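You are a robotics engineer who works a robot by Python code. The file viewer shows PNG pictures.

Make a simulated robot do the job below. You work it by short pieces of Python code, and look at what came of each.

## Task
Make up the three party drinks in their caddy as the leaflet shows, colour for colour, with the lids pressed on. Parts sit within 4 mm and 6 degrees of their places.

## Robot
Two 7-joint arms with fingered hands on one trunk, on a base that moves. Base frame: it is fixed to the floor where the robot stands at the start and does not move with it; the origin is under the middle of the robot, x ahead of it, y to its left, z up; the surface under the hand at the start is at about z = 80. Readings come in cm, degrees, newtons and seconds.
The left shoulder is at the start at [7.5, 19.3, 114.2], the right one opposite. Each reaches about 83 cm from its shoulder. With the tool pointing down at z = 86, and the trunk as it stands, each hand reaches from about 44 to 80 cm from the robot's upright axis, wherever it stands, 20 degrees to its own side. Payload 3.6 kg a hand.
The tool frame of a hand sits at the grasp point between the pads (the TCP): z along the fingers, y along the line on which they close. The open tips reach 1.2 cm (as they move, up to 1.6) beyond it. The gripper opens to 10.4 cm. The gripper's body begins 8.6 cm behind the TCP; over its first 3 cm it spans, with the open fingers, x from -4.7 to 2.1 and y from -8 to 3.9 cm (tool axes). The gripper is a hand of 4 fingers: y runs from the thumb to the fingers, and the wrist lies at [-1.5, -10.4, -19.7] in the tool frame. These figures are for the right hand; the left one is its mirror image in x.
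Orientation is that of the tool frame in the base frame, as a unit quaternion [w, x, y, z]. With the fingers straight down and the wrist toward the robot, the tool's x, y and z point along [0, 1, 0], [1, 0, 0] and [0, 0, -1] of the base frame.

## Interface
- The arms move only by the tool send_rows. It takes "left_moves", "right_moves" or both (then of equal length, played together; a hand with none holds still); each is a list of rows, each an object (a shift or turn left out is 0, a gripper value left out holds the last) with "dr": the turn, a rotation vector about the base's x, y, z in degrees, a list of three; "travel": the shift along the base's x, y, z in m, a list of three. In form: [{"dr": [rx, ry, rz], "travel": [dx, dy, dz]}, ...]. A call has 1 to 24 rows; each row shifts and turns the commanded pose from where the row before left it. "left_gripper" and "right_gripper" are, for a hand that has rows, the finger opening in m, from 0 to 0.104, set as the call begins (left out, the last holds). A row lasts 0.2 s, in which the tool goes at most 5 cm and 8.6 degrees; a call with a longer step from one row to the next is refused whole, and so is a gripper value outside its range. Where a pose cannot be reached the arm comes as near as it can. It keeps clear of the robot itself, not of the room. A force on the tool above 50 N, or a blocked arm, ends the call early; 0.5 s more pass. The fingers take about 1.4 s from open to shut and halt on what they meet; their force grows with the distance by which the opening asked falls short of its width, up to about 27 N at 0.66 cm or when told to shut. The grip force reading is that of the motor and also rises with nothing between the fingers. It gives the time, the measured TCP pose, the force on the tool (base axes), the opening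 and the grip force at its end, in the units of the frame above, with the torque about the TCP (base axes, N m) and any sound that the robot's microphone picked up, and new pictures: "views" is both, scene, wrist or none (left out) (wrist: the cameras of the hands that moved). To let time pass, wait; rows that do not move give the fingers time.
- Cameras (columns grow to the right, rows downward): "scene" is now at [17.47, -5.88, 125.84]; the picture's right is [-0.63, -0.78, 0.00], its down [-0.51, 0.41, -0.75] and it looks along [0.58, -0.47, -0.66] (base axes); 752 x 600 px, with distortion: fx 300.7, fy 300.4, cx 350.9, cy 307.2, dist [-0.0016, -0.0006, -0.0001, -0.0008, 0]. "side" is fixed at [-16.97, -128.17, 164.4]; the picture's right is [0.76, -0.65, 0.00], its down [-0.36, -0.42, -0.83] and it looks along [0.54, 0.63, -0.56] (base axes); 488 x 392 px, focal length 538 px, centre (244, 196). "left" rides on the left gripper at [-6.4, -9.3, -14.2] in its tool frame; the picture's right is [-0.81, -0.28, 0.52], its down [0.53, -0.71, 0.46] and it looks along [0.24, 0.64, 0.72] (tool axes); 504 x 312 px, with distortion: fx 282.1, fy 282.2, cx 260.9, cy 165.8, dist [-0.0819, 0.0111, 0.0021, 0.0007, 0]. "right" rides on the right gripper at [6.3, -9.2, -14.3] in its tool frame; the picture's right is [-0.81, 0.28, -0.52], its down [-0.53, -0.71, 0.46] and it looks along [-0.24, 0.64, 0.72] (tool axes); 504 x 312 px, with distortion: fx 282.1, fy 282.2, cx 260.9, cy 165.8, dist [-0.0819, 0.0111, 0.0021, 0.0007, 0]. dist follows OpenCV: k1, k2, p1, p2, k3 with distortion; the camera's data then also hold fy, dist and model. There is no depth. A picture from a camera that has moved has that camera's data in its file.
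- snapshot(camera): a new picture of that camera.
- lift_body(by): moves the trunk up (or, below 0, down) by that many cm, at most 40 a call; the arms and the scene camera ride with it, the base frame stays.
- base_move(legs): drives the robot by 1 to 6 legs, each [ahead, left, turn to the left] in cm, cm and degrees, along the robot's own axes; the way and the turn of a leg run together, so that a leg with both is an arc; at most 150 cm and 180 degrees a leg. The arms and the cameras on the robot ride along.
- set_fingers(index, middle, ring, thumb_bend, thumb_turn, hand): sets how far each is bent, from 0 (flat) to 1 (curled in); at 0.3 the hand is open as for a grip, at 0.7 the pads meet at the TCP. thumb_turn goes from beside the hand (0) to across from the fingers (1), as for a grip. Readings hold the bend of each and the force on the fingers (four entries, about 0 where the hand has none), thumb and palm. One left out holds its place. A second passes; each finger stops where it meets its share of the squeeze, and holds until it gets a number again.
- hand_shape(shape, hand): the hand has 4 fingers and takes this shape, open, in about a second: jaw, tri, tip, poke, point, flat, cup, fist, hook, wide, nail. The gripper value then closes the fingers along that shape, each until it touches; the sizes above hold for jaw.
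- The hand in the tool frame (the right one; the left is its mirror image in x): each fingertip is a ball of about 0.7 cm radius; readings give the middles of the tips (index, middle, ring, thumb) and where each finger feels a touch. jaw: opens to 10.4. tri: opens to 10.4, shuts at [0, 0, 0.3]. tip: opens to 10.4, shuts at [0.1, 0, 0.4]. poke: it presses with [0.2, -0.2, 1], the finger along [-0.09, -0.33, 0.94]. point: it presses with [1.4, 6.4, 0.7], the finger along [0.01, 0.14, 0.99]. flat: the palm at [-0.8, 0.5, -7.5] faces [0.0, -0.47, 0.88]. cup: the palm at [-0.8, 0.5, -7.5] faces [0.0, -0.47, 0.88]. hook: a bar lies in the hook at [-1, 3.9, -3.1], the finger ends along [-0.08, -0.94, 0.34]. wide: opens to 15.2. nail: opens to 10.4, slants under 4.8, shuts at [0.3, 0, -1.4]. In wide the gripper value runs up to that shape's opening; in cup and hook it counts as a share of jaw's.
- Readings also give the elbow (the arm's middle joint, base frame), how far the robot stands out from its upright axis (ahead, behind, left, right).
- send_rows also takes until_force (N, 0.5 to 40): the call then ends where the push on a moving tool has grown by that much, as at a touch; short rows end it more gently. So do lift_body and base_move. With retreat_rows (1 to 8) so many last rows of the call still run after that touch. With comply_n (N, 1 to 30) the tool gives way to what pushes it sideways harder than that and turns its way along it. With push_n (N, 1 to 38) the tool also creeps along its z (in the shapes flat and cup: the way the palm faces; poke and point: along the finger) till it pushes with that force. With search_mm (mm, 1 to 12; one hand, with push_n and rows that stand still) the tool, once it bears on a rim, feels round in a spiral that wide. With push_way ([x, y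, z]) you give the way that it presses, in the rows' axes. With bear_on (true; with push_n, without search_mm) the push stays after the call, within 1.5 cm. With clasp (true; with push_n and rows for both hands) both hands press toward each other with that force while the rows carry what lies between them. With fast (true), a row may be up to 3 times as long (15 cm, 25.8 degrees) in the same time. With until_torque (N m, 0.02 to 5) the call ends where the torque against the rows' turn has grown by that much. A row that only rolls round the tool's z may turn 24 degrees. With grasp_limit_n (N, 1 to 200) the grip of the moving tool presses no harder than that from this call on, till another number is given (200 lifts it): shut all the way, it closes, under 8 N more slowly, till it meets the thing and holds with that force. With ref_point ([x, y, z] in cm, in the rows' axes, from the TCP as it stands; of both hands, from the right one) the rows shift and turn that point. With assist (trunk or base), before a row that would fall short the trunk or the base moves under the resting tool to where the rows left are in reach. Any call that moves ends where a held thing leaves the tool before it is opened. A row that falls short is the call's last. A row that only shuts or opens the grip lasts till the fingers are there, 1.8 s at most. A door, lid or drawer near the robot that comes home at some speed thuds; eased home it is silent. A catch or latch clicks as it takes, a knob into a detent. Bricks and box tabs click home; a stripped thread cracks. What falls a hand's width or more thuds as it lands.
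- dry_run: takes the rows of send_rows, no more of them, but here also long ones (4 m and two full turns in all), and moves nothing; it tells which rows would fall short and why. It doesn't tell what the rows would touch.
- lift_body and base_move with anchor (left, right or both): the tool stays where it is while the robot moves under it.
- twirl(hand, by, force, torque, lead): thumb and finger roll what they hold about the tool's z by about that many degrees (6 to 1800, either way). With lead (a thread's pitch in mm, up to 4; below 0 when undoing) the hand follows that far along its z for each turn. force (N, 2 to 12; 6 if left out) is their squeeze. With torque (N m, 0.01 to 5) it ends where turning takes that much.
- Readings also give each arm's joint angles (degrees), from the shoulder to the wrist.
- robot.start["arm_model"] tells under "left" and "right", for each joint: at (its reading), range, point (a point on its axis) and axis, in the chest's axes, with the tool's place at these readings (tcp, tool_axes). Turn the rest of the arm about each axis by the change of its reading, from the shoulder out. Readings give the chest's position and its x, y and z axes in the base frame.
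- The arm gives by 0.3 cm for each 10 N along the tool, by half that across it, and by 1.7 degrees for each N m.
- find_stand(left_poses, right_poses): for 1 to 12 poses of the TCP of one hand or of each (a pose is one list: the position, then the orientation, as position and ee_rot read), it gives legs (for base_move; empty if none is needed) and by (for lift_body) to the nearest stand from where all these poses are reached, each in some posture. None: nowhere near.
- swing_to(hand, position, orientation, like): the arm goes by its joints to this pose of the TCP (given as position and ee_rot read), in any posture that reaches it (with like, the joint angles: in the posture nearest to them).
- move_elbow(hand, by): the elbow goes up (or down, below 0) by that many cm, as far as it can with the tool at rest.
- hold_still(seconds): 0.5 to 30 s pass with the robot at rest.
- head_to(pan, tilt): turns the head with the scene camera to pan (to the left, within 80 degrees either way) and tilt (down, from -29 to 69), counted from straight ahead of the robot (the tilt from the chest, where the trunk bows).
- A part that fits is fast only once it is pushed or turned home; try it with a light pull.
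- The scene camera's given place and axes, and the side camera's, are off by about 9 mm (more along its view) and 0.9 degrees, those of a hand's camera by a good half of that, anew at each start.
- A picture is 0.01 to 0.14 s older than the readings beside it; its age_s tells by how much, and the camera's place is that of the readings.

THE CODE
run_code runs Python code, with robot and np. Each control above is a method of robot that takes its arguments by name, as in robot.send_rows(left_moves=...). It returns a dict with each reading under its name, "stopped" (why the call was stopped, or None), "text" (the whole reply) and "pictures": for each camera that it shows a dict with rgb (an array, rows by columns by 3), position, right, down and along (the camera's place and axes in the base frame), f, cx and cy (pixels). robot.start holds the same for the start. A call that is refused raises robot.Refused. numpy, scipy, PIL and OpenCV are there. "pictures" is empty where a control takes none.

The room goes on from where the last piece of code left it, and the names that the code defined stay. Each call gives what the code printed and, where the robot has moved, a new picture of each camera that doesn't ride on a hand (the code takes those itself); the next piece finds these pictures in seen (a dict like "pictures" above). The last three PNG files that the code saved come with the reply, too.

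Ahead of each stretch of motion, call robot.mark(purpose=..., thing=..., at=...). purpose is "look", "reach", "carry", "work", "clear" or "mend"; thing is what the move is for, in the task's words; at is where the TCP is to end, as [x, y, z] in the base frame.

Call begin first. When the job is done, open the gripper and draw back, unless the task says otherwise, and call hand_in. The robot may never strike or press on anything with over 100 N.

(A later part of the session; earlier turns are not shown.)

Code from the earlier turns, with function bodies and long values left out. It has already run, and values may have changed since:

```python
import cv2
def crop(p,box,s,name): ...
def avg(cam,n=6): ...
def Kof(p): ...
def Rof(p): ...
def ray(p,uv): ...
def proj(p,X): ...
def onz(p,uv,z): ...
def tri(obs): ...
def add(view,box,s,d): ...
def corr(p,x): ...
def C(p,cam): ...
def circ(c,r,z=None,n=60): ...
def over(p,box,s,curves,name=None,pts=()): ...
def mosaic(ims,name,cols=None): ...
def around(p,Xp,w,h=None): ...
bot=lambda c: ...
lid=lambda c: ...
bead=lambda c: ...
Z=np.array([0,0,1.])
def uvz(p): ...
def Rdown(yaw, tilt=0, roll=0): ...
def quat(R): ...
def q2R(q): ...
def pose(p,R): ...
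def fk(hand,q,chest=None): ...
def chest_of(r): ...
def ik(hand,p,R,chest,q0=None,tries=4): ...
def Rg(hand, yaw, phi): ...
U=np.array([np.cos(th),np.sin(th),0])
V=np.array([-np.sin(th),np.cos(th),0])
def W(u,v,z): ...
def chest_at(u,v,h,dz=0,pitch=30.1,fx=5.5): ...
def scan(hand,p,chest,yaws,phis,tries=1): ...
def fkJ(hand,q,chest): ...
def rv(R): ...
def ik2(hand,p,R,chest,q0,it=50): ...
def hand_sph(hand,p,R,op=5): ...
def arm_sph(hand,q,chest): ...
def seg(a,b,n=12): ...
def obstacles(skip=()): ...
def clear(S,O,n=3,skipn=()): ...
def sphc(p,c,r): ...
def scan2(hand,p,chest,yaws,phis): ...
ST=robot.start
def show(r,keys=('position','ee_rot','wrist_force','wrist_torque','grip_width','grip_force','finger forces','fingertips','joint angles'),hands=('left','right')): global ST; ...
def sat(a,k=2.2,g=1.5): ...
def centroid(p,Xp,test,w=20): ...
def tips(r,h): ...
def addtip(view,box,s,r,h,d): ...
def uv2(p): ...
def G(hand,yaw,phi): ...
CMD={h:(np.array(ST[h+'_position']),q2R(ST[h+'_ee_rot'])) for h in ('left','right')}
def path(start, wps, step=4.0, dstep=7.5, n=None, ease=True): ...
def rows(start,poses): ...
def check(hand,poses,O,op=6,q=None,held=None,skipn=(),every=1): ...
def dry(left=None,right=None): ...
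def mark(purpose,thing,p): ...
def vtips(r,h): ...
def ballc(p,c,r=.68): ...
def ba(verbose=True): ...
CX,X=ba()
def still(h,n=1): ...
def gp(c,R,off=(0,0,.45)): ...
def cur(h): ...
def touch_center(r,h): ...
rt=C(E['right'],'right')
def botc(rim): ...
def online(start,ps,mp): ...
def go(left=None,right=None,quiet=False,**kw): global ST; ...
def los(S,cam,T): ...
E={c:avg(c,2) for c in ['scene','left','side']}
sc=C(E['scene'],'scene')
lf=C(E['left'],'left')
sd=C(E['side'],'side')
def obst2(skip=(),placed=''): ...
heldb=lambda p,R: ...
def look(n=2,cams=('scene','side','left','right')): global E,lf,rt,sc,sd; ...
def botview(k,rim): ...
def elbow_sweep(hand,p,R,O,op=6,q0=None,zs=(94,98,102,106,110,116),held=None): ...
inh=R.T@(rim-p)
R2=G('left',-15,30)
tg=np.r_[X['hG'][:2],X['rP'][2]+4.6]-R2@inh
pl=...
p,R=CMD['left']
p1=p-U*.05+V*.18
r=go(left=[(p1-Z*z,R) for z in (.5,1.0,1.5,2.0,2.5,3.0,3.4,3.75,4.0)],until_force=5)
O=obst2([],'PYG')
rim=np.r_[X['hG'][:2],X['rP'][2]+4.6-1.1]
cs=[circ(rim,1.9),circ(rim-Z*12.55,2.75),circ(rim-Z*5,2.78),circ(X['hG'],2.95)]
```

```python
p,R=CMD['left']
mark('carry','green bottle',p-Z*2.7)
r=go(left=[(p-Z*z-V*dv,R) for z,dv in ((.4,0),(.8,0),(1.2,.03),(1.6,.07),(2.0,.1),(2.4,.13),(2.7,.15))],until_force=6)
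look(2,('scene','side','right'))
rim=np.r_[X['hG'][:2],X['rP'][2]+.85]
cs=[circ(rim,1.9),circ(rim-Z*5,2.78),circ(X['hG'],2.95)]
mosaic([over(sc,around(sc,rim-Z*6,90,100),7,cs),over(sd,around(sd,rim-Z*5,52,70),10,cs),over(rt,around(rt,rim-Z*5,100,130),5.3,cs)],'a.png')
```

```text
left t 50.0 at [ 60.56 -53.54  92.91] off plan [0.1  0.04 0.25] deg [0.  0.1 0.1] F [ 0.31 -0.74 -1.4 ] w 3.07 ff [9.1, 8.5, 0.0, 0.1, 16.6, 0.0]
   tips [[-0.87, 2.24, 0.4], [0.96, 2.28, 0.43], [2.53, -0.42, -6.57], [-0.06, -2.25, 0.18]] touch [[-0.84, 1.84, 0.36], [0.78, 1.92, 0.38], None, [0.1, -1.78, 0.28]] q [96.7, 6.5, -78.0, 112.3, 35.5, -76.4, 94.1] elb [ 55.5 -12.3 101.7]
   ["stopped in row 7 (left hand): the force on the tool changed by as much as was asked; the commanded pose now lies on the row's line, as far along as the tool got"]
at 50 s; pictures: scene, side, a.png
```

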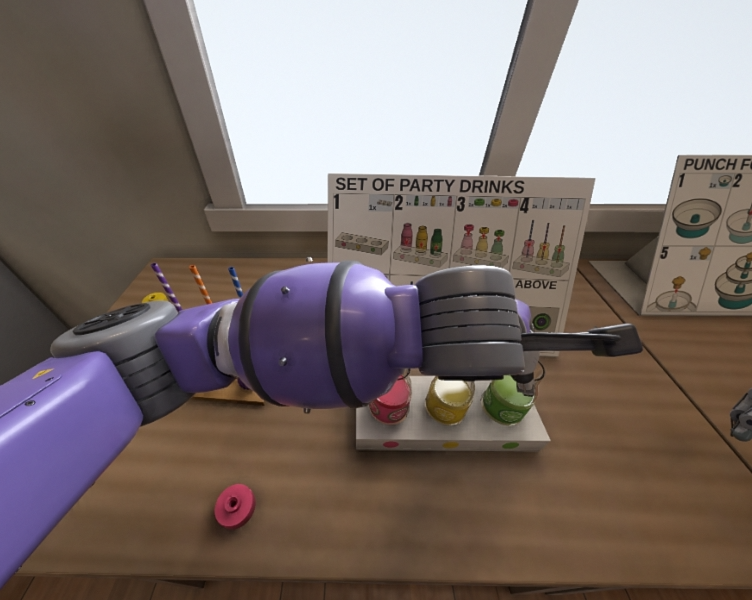

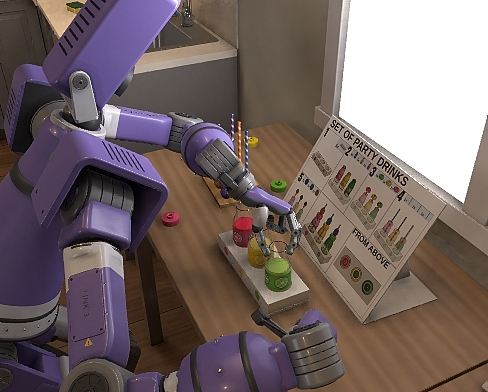

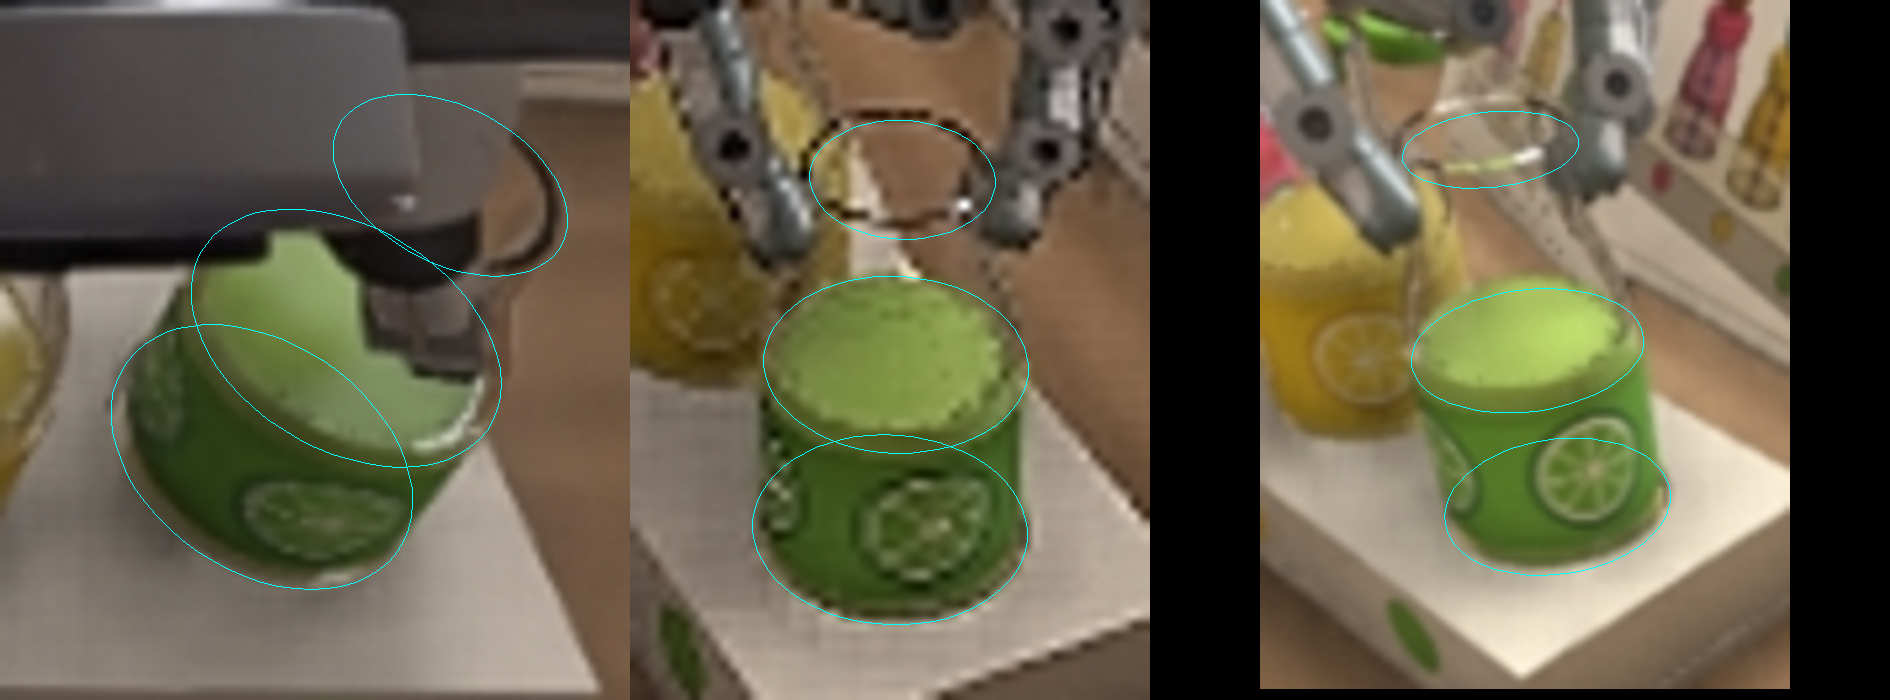

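```python
p,R=CMD['left'];p0=p-Z*.15-V*.1
RLY=G('left',5,0);hov=np.r_[X['lY'][:2],85.5]
pl=[(p0,R)]*3+path((p0,R),[(p0+Z*5,R),(W(65,-40,105),G('left',-10,26)),(W(77,-12,107.5),G('left',-2,12)),(W(84,6,102),G('left',4,2)),(hov+Z*6,RLY),(hov,RLY)],step=4.9)
print(len(pl));check('left',pl,obst2([],'PYG'),op=6.8,every=2);dry(left=pl[:24])
```

```text
27
0 [ 60.5 -53.7  92.8] err 0.0 marg 29 [97, 6, -79, 112, 35, -76, 95] elb [ 55.4 -12.2 102.1] [(1.3, 'nkG', 'f'), (1.8, 'inG', 'f')]
2 [ 60.5 -53.7  92.8] err 0.0 marg 29 [98, 6, -79, 112, 36, -76, 95] elb [ 55.5 -12.1 102.4] [(1.3, 'nkG', 'f'), (1.8, 'inG', 'f')]
4 [ 60.5 -53.6  98.4] err 0.0 marg 28 [106, 5, -76, 113, 44, -79, 97] elb [ 56.9 -12.6 106.9] [(3.7, 'nkG', 'f'), (6.2, 'inG', 'f')]
6 [ 62.4 -47.7 102.8] err 0.0 marg 26 [114, 15, -74, 118, 55, -80, 97] elb [ 57.1  -7.6 111.6] [(8.1, 'nkY', 't'), (9.5, 'nkG', 't')]
8 [ 65.2 -39.4 105.1] err 0.0 marg 22 [118, 29, -71, 121, 64, -78, 90] elb [ 54.9  -0.2 113.9] [(10.3, 'nkP', 't'), (11.4, 'nkY', 't')]
10 [ 68.1 -32.3 106.1] err 0.0 marg 24 [121, 39, -71, 120, 70, -77, 80] elb [ 52.2   4.6 115.1] [(12.3, 'nkP', 't'), (12.8, 'leaf', 'f')]
12 [ 71.3 -25.  106.9] err 0.0 marg 29 [122, 47, -70, 115, 75, -77, 68] elb [ 49.4   8.  115.6] [(8.8, 'sB', 'f'), (11.4, 'leaf', 'f')]
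14 [ 74.6 -17.6 107.4] err 0.0 marg 36 [122, 52, -70, 107, 77, -77, 56] elb [ 47.3  10.2 115.7] [(5.8, 'sB', 't'), (8.9, 'sO', 't')]
16 [ 77.7 -10.3 107.4] err 0.0 marg 37 [122, 56, -69, 98, 78, -77, 44] elb [ 46.   11.3 115.6] [(5.7, 'sO', 't'), (7.6, 'sB', 't')]
18 [ 80.8  -2.4 106. ] err 0.0 marg 39 [121, 57, -69, 87, 76, -76, 31] elb [ 45.4  11.8 115.1] [(6.0, 'sP', 't'), (9.1, 'sO', 't')]
20 [ 83.4   4.5 103.1] err 0.0 marg 42 [118, 56, -69, 75, 74, -72, 21] elb [ 45.7  11.6 114.1] [(10.3, 'sP', 't'), (15.0, 'sO', 't')]
22 [85.2  9.1 97.9] err 0.0 marg 49 [113, 55, -69, 65, 72, -65, 13] elb [ 46.2  11.1 112.2] [(11.6, 'sP', 'cam'), (14.7, 'sO', 'cam')]
24 [85.9 10.9 89.9] err 0.0 marg 57 [104, 53, -68, 60, 71, -56, 10] elb [ 46.4  10.5 109. ] [(7.1, 'sP', 'cam'), (11.5, 'table', 'f2')]
26 [85.9 10.9 85.5] err 0.0 marg 55 [99, 52, -67, 57, 70, -51, 9] elb [ 46.5   9.9 107.1] [(6.0, 'sP', 'cam'), (7.1, 'table', 'f2')]
every row is in reach
left fingertips at the last pose, as now bent (base frame): [[87.5, -14.0, 93.4], [88.0, -12.2, 93.4], [85.6, -10.1, 100.4], [83.3, -12.3, 93.6]]
at 50 s; pictures: scene, side
```

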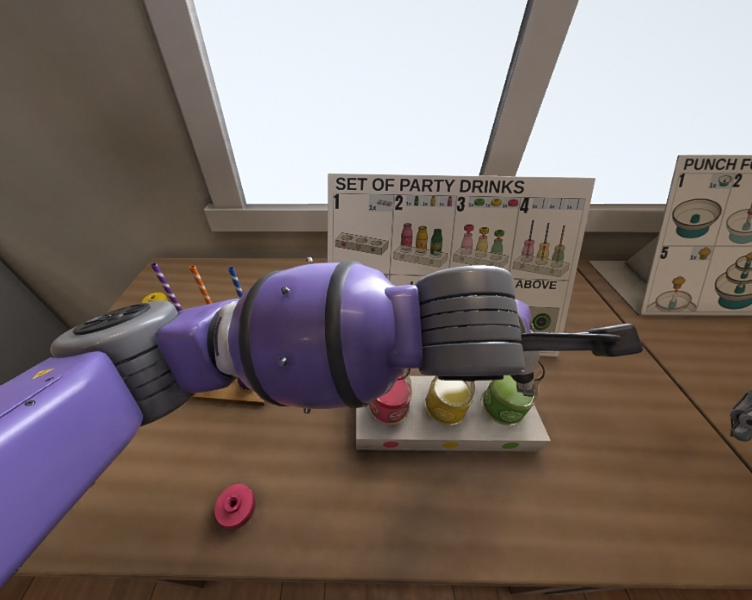

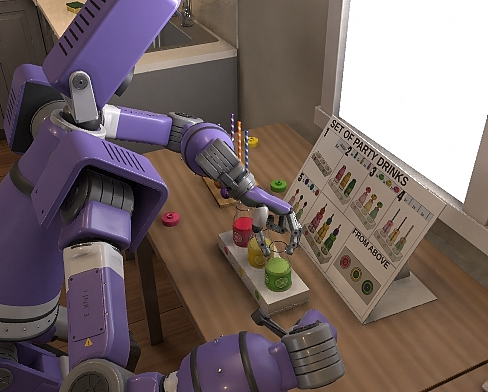

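```python
mark('clear','green bottle',p0+Z*5)
r=go(left=pl[:2],left_gripper=.068,quiet=True)
mark('reach','yellow lid',hov)
r=go(left=pl[3:])
look(4)
RIM={k:np.r_[X['h'+k][:2],93.65] for k in 'PYG'}
def rimview(name):
    ims=[]
    for c,w,s in ((sc,56,8),(sd,32,14),(rt,64,7)):
        for k in 'PYG': ims.append(over(c,around(c,RIM[k],w),s,[circ(RIM[k],1.8)]))
    mosaic(ims,name,3)
rimview('a.png')
over(lf,(180,130,380,312),4,[circ(X['lY'],.45),circ(X['lY']-Z*.45,2.3)],'b.png')
```

```text
left t 50.9 at [ 60.37 -53.53  92.81] off plan [-0.09  0.14  0.05] deg [0.  0.1 0.1] F [ 0.59 -0.25  0.9 ] w 3.9 ff [0.4, 0.0, 0.1, 0.0, 0.0, 0.0]
left t 56.4 at [85.95 11.09 85.33] off plan [ 0.08  0.15 -0.17] deg [ 0.1 -0.3  0.2] F [0.03 0.63 0.2 ] w 6.6 ff [0.1, 0.0, 0.1, 0.0, 0.0, 0.0]
   tips [[-0.77, 4.1, 0.36], [0.82, 4.11, 0.44], [2.48, -0.7, -5.51], [0.03, -4.16, 0.32]] touch None q [94.0, 50.1, -56.5, 57.0, 64.5, -54.2, 7.7] elb [ 46.2   9.4 105.3]
at 57 s; pictures: scene, side, a.png, b.png
```

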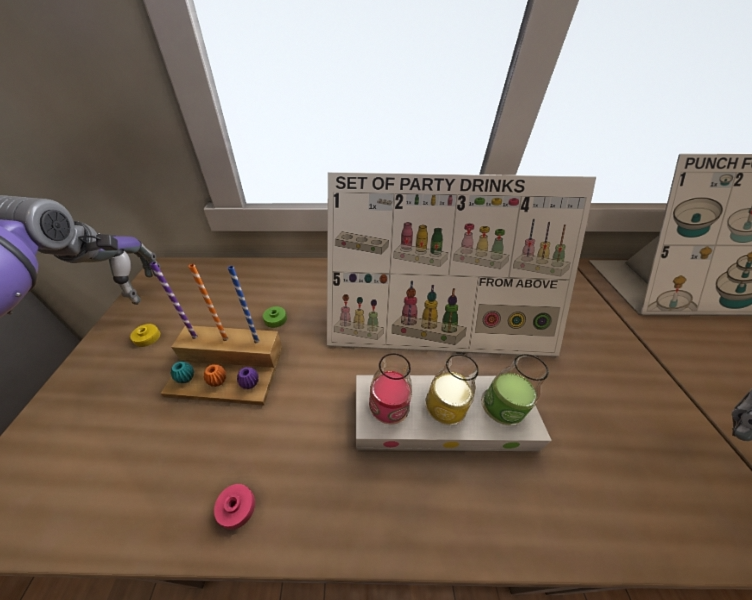

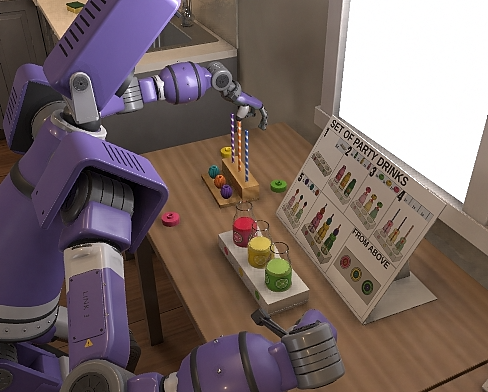

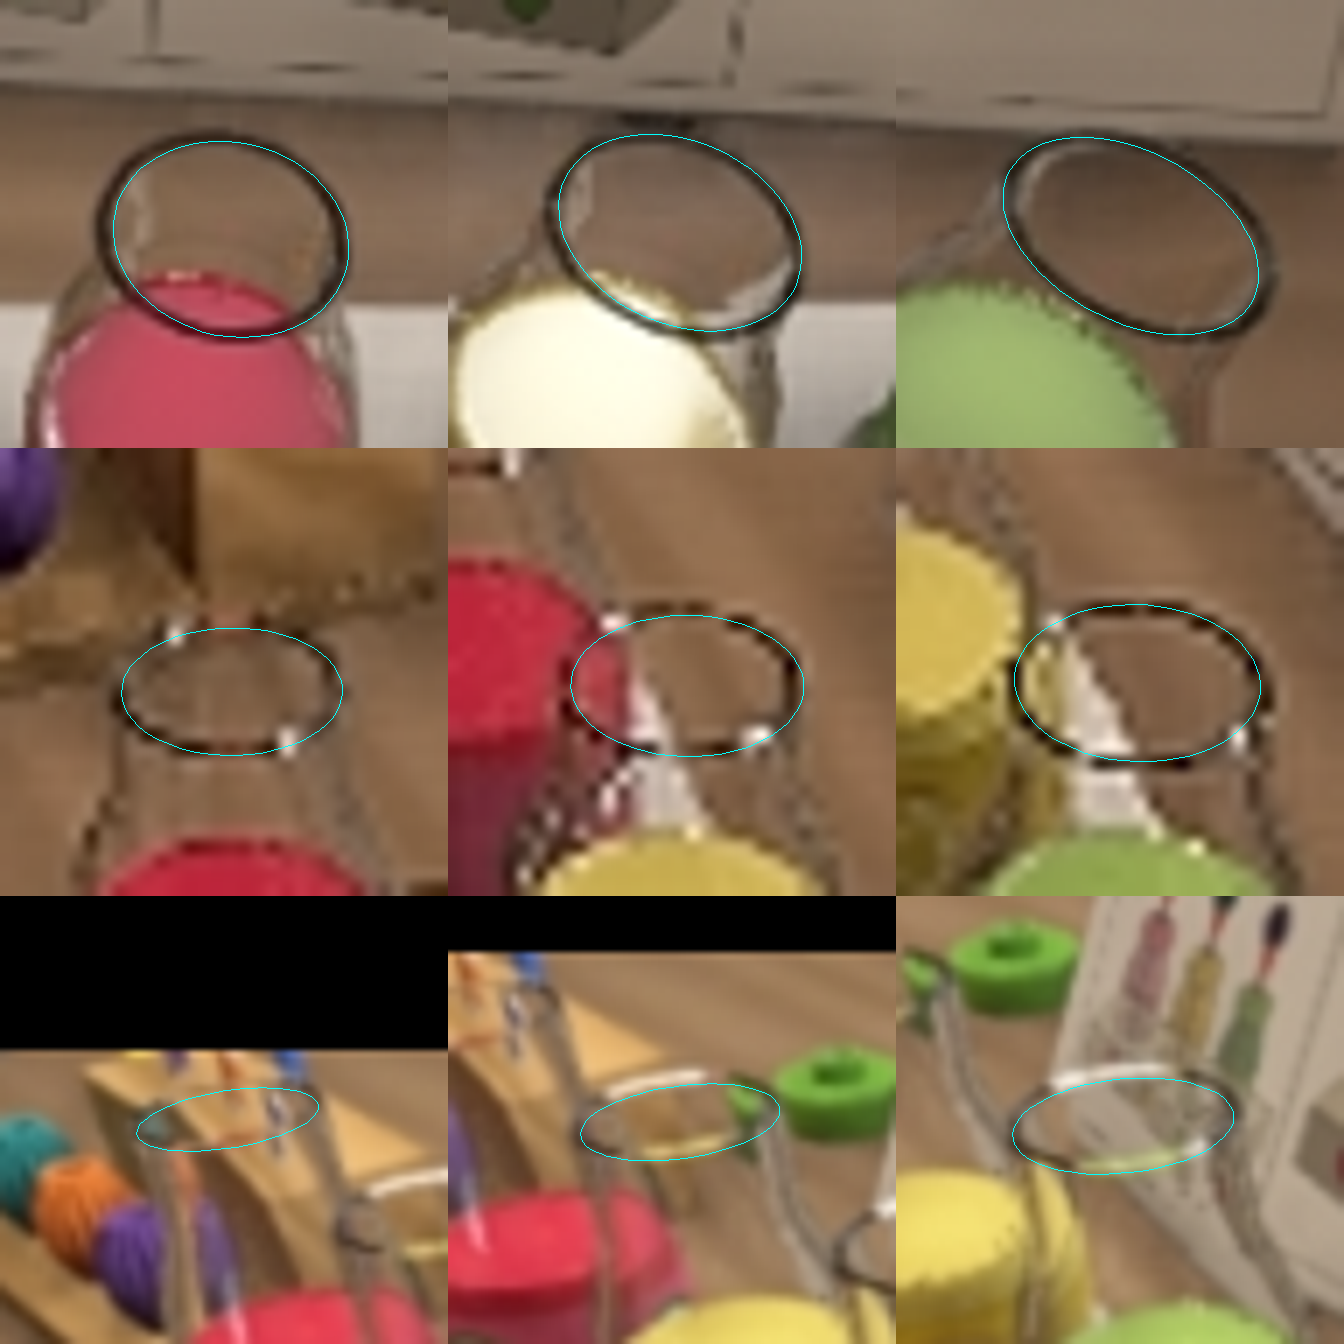

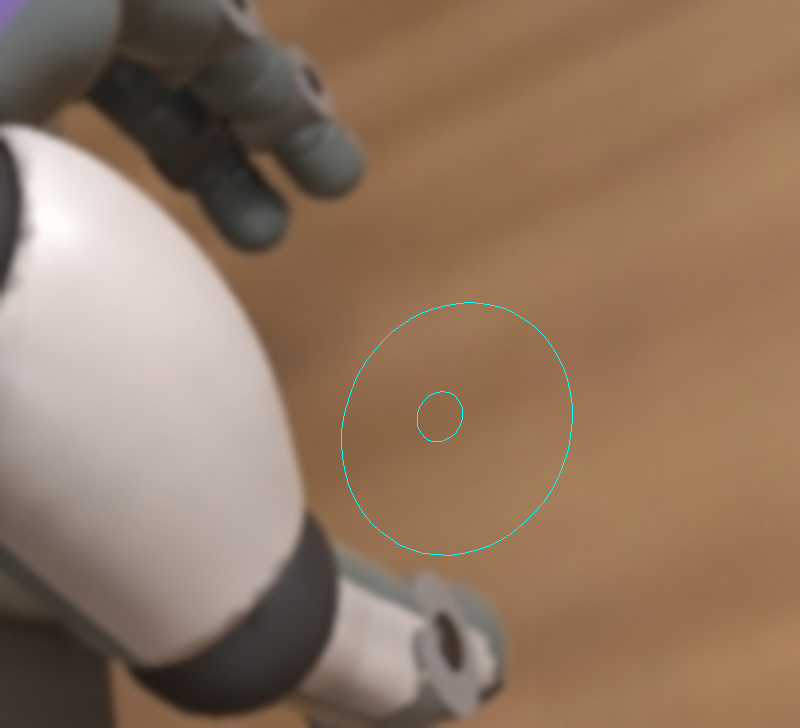

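```python
print(ST['text'])
mosaic([over(sc,(110,230,300,410),5,[circ(X[k],.45) for k in ['lY','lG','bT','bO','bP','sP_t','sO_t','sB_t']],pts=[X[k] for k in ['k2','k3','k4','k5','k6']]),over(sd,(190,95,300,215),7.5,[circ(X[k],.45) for k in ['lY','lG','bT','bO','bP','sP_t','sO_t','sB_t']],pts=[X[k] for k in ['k2','k3','k4','k5','k6']])],'a.png')
crop(E['left'],(0,0,504,312),2,'b.png')
```

```text
time: 56.4
left_position: [85.79, -12.28, 85.33]
left_ee_rot: [0.001, 0.768, 0.641, 0.003]
left_wrist_force: [0.2, 0.6, 0.2]
left_wrist_torque: [0.01, 0.0, -0.02]
left_grip_width: 6.6
left_grip_force: 0.0
left_shape: tri
left_bend: [0.44, 0.44, 0.95, 0.45, 0.99]
left_finger forces: [0.1, 0.0, 0.1, 0.0, 0.0, 0.0]
left_fingertips: [[-0.77, 4.1, 0.36], [0.82, 4.11, 0.44], [2.48, -0.7, -5.51], [0.03, -4.16, 0.32]]
left_joint angles: [94.0, 50.1, -56.5, 57.0, 64.5, -54.2, 7.7]
left_elbow: [47.09, -3.26, 105.3]
right_position: [27.86, -86.63, 92.63]
right_ee_rot: [-0.198, 0.625, 0.736, 0.169]
right_wrist_force: [0.0, 0.4, 0.3]
right_wrist_torque: [0.01, 0.0, 0.01]
right_grip_width: 6.22
right_grip_force: 0.0
right_shape: tri
right_bend: [0.46, 0.46, 0.95, 0.46, 1.0]
right_finger forces: [0.0, 0.1, 0.0, 0.0, 0.1, 0.0]
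right_fingertips: [[0.83, 3.77, 0.37], [-0.87, 3.89, 0.4], [-2.48, -0.78, -5.63], [0.0, -3.92, 0.32]]
right_joint angles: [-7.2, 57.5, 57.8, 99.8, 111.3, -92.8, -23.9]
right_elbow: [-2.67, -81.64, 101.15]
left joints allow a turn about the tool's z of: [30.0, -80.0]
trunk travel left (down, up): [-37.3, 16.4]
robot x, y, heading: [9.69, -36.81, -15.1]
stands out: [74.4, 26.7, 50.3, 65.1]
chest position: [15.37, -38.07, 114.71]
chest axes: [[0.8342, -0.22, -0.5057], [0.255, 0.9669, 0.0], [0.489, -0.129, 0.8627]]
head pan, tilt: [-0.1, 44.9]
at 57 s; pictures: a.png, b.png
```

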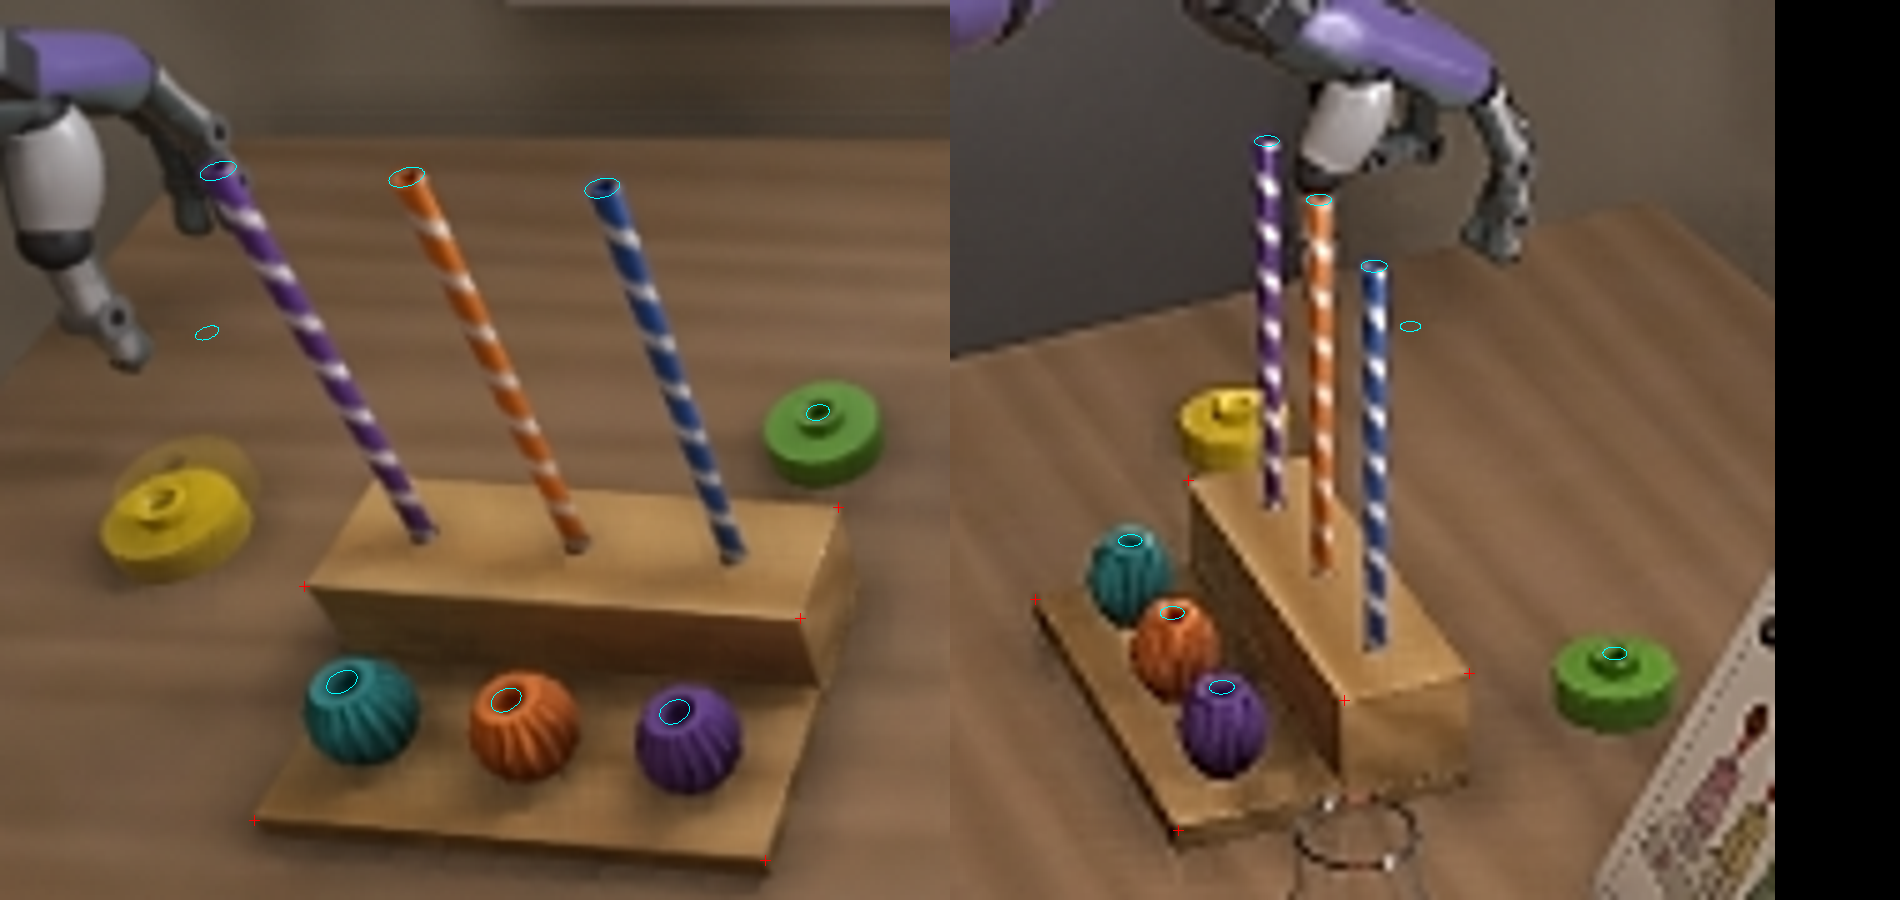

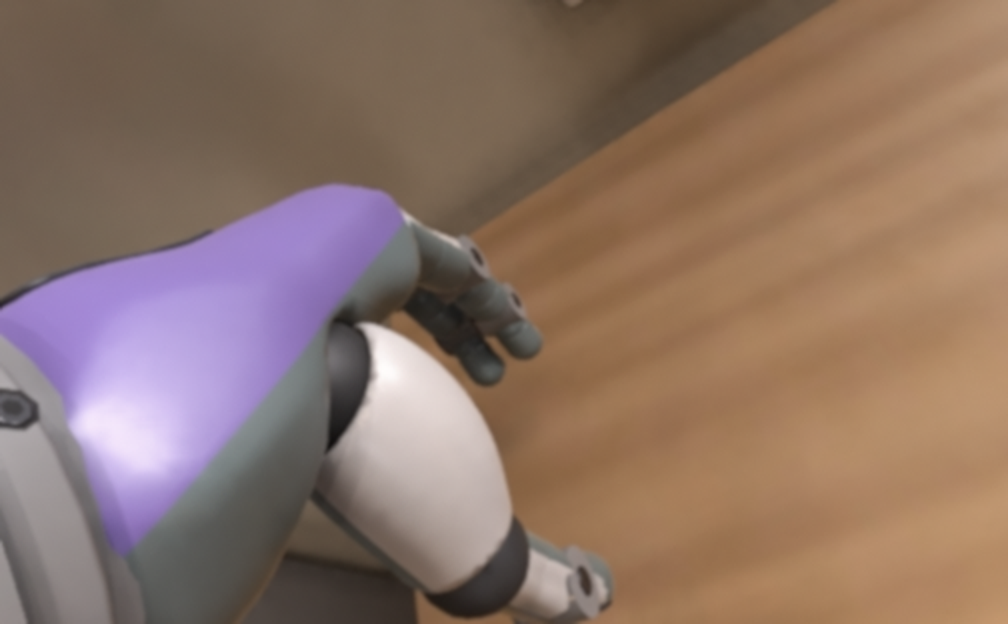

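```python
look(4)
def blob(p,Xp,w,score):
    b=around(p,Xp,w);a=p['rgb'][b[1]:b[3],b[0]:b[2]].astype(float);s=score(a);m=s>.5*s.max()
    n,lab,st,cen=cv2.connectedComponentsWithStats(m.astype(np.uint8));k=1+np.argmax(st[1:,4]);return cen[k]+np.array(b[:2])
lY=onz(sc,(110+160/5-.5,230+503/5-.5),X['lY'][2]);print(uv2(lY),uv2(onz(sd,(190+(1235-950)/7.5-.5,95+404/7.5-.5),X['lY'][2])))
def lidc(c): return [circ(c,.47),circ(c-Z*.45,2.3),circ(c-Z*1.85,2.3)]
mosaic([over(sc,around(sc,lY,44),12,lidc(lY)),over(sd,around(sd,lY,33),16,lidc(lY)),over(sc,around(sc,X['lG'],44),12,lidc(X['lG'])),over(sd,around(sd,X['lG'],33),16,lidc(X['lG']))],'a.png',2)
from scipy.ndimage import map_coordinates
from scipy.optimize import minimize
def samp(p,Xs,ch=None):
    uv=proj(p,Xs);g=p['rgb'].astype(float).mean(2) if ch is None else ch
    return map_coordinates(g,[uv[:,1],uv[:,0]],order=1)
def ringfit(cams,c0,r0=1.82,z=None):
    gs=[np.log(c['rgb'].astype(float).mean(2)+10) for c in cams]
    def f(x):
        c=np.array([x[0],x[1],x[2] if z is None else z]);s=0
        for cam,g in zip(cams,gs):
            a=samp(cam,circ(c,x[3],n=80),g);b=np.minimum(samp(cam,circ(c,x[3]+.3,n=80),g),samp(cam,circ(c,x[3]-.3,n=80),g));s+=np.clip(a-b,-.6,.1).mean()
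        return s
    x0=np.r_[c0,r0];s=minimize(f,x0,method='Nelder-Mead',options={'initial_simplex':np.vstack([x0,x0+np.eye(4)*.08]),'xatol':.003,'fatol':1e-5});return s.x,s.fun
for k in 'PYG':
    x,f_=ringfit([sc,sd],RIM[k]);x2,f2=ringfit([sc],RIM[k],z=93.7);print(k,uv2(x[:3]),round(x[3],2),round(f_,2),'| scene only',uv2(x2[:3])[:2],round(x2[3],2))
```

```text
[76.27  8.02 82.04] [76.28  8.05 82.04]
P [ 60.46 -37.23  93.67] 1.82 -0.79 | scene only [ 60.47 -37.22] 1.83
Y [ 60.4  -45.46  93.7 ] 1.83 -0.78 | scene only [ 60.41 -45.45] 1.83
G [ 60.46 -53.89  93.69] 1.82 -0.87 | scene only [ 60.47 -53.88] 1.83
at 57 s; pictures: a.png
```

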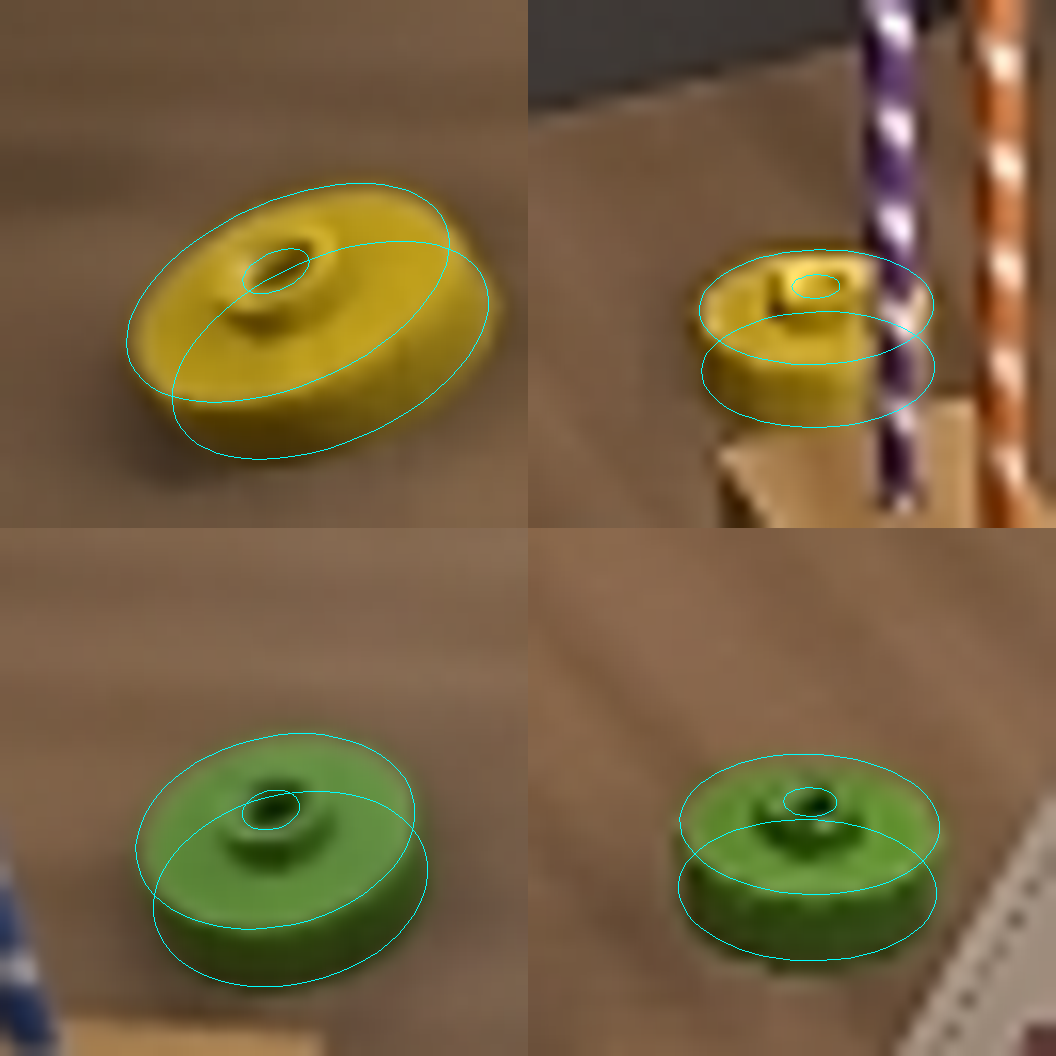

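```python
for k in 'PYG': RIM[k]=ringfit([sc,sd],RIM[k])[0][:3]
X['lY']=lY-V*.04
RLY=G('left',-8,0);hov=np.r_[X['lY'][:2],84.2]
pl=path(CMD['left'],[(hov+Z*1.2+U*2+V*.6,G('left',-6,0)),(hov-Z*.8,RLY)],n=6)
check('left',pl,obst2([],'PYG'),op=6.8,every=2)
mark('reach','yellow lid',np.r_[X['lY'][:2],81.4])
r=go(left=pl,left_gripper=.07,quiet=True)
look(2,('scene','left'))
mosaic([over(sc,around(sc,X['lY'],70),8,lidc(X['lY'])),over(lf,around(lf,X['lY'],140),4,lidc(X['lY']))],'a.png')
```

```text
0 [84.6 10.5 85.5] err 0.0 marg 59 [92, 53, -56, 63, 65, -55, 8] elb [ 45.2  10.4 105.4] [(5.2, 'sP', 'cam'), (7.1, 'table', 'f2')]
2 [80.   9.1 85.4] err 0.0 marg 60 [86, 62, -55, 78, 69, -54, 8] elb [ 40.8  13.4 105.7] [(5.0, 'sP', 'cam'), (7.0, 'table', 'f2')]
4 [76.8  8.1 84.2] err 0.0 marg 58 [81, 68, -55, 86, 72, -50, 7] elb [ 38.   14.8 106. ] [(5.8, 'table', 'f2'), (6.6, 'sP', 'cam')]
5 [76.3  8.  83.4] err 0.0 marg 57 [79, 68, -55, 87, 72, -49, 8] elb [ 37.6  14.9 105.9] [(5.0, 'table', 'f2'), (6.9, 'sP', 'cam')]
left t 58.5 at [76.24  7.92 83.37] off plan [-0.04 -0.06 -0.03] deg [ 0.  -0.3 -0.1] F [-0.12  0.07  0.3 ] w 6.77 ff [0.0, 0.0, 0.1, 0.1, 0.1, 0.0]
at 58 s; pictures: scene, side, a.png
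```

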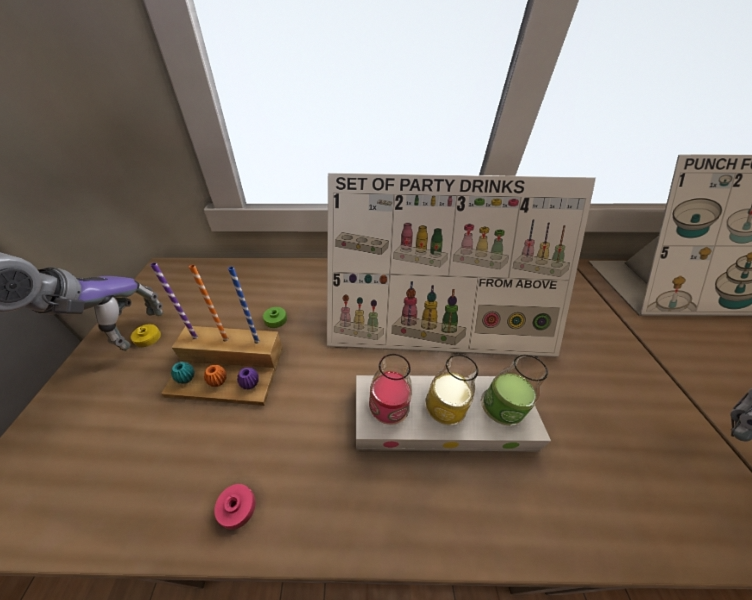

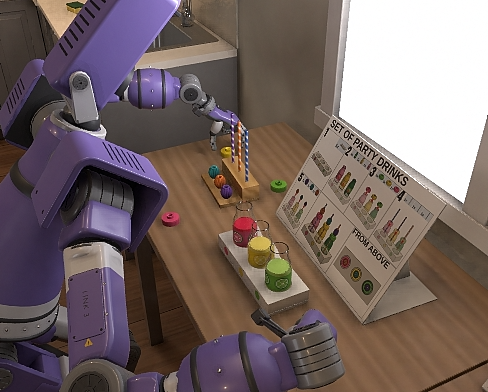

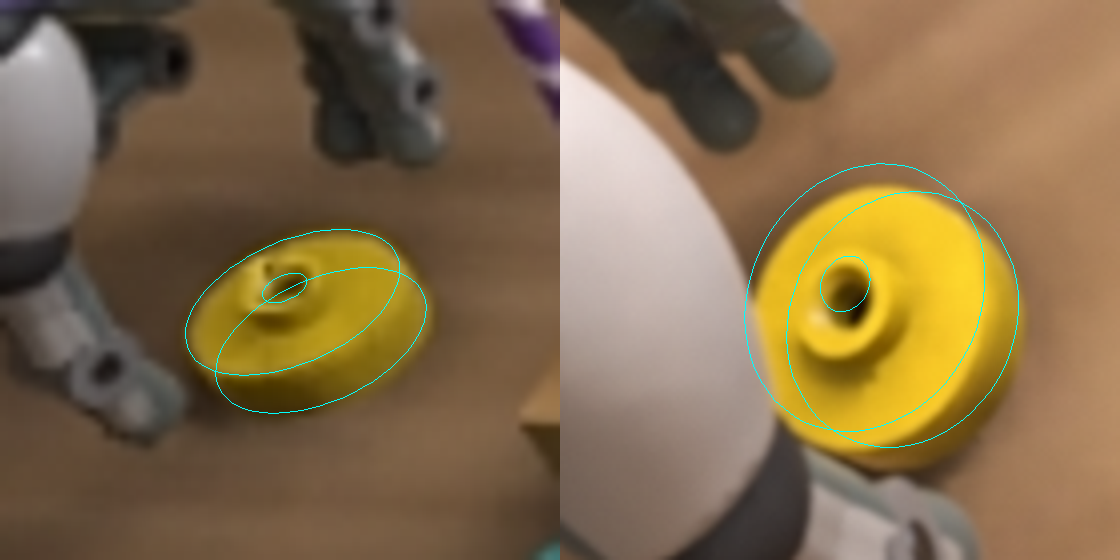

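```python
p,R=CMD['left']
r=go(left=[(np.r_[p[:2],z],R) for z in (82.8,82.3,81.9,81.6,81.4,81.25,81.1,80.95,80.8)],until_force=1.5)
```

```text
left t 60.8 at [76.43  7.94 81.1 ] off plan [ 0.15 -0.03  0.3 ] deg [ 0.  -0.3 -0.1] F [-0.56  0.16  0.5 ] w 6.81 ff [0.0, 0.3, 0.0, 0.0, 0.0, 0.1]
   tips [[-0.85, 4.2, 0.42], [0.91, 4.18, 0.38], [2.48, -0.7, -5.51], [-0.02, -4.29, 0.28]] touch [None, [1.35, 4.16, 1.17], None, None] q [78.4, 66.9, -56.9, 84.7, 70.5, -45.5, 7.6] elb [ 37.6  14.7 105.3]
   ["stopped in row 9 (left hand): the force on the tool changed by as much as was asked; the commanded pose now lies on the row's line, as far along as the tool got"]
at 61 s; pictures: scene, side
```

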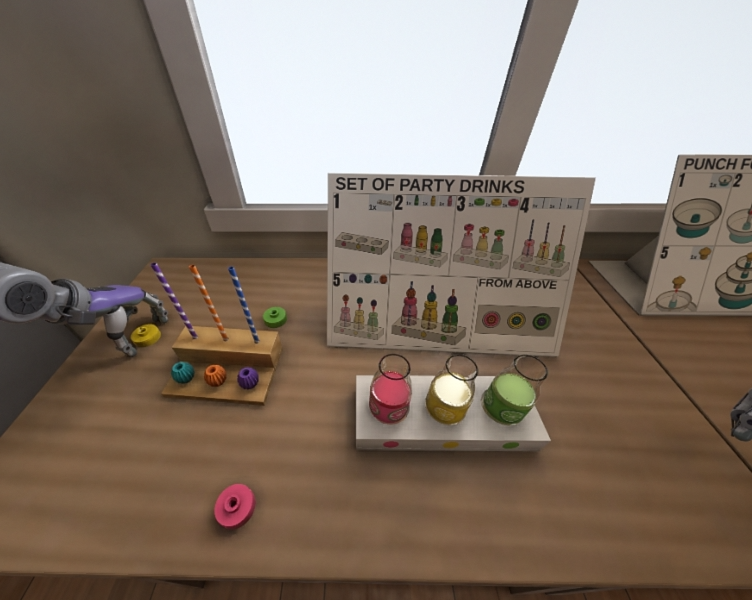

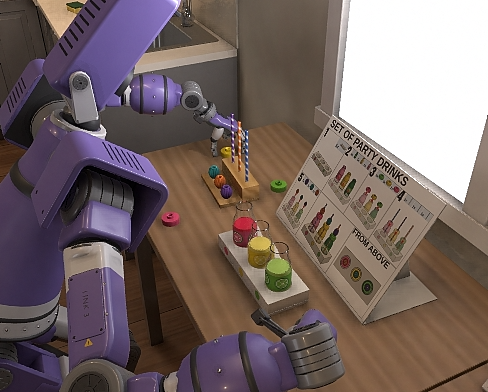

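```python
p,R=CMD['left'];p=p+Z*.13-U*.1
r=go(left=[(p,R)],left_gripper=0.0,grasp_limit_n=22,quiet=True)
r=go(left=still('left'),left_gripper=0.0,grasp_limit_n=22)
c,zs=touch_center(ST,'left');print(uv2([c[0],c[1],0]),c[2],zs,uv2(X['lY']))
look(3,('scene','left'))
lc=np.r_[c[:2],81.85]
mosaic([over(sc,around(sc,lc,70),9,lidc(lc)),over(lf,around(lf,lc,126),5,lidc(lc)),over(lf,around(lf,lc,126),5,[])],'a.png')
print(around(lf,lc,126),around(sc,lc,70))
```

```text
left t 61.5 at [76.24  8.02 81.25] off plan [0.07 0.04 0.02] deg [ 0.  -0.3 -0.1] F [-0.49  0.28  0.3 ] w 5.58 ff [0.0, 0.1, 0.0, 0.0, 0.0, 0.0]
left t 62.4 at [76.24  8.04 81.26] off plan [0.06 0.06 0.03] deg [ 0.  -0.3 -0.1] F [-0.42  0.01 -0.05] w 4.04 ff [2.9, 3.2, 0.0, 0.0, 6.1, 0.1]
   tips [[-0.91, 2.69, 0.48], [0.94, 2.64, 0.42], [2.51, -0.71, -5.6], [-0.02, -2.83, 0.28]] touch [[-0.55, 2.09, 0.36], [0.64, 2.23, 0.37], None, [0.03, -2.32, 0.28]] q [78.2, 67.4, -56.8, 85.3, 70.6, -45.5, 7.9] elb [ 37.6  14.9 105.6]
[76.24  8.34  0.  ] 2.2957321971205644 [80.90683894 80.90005733 80.97110905] [76.27  7.98 82.04]
(191, 157, 317, 283) (105, 296, 175, 366)
at 62 s; pictures: scene, side, a.png
```

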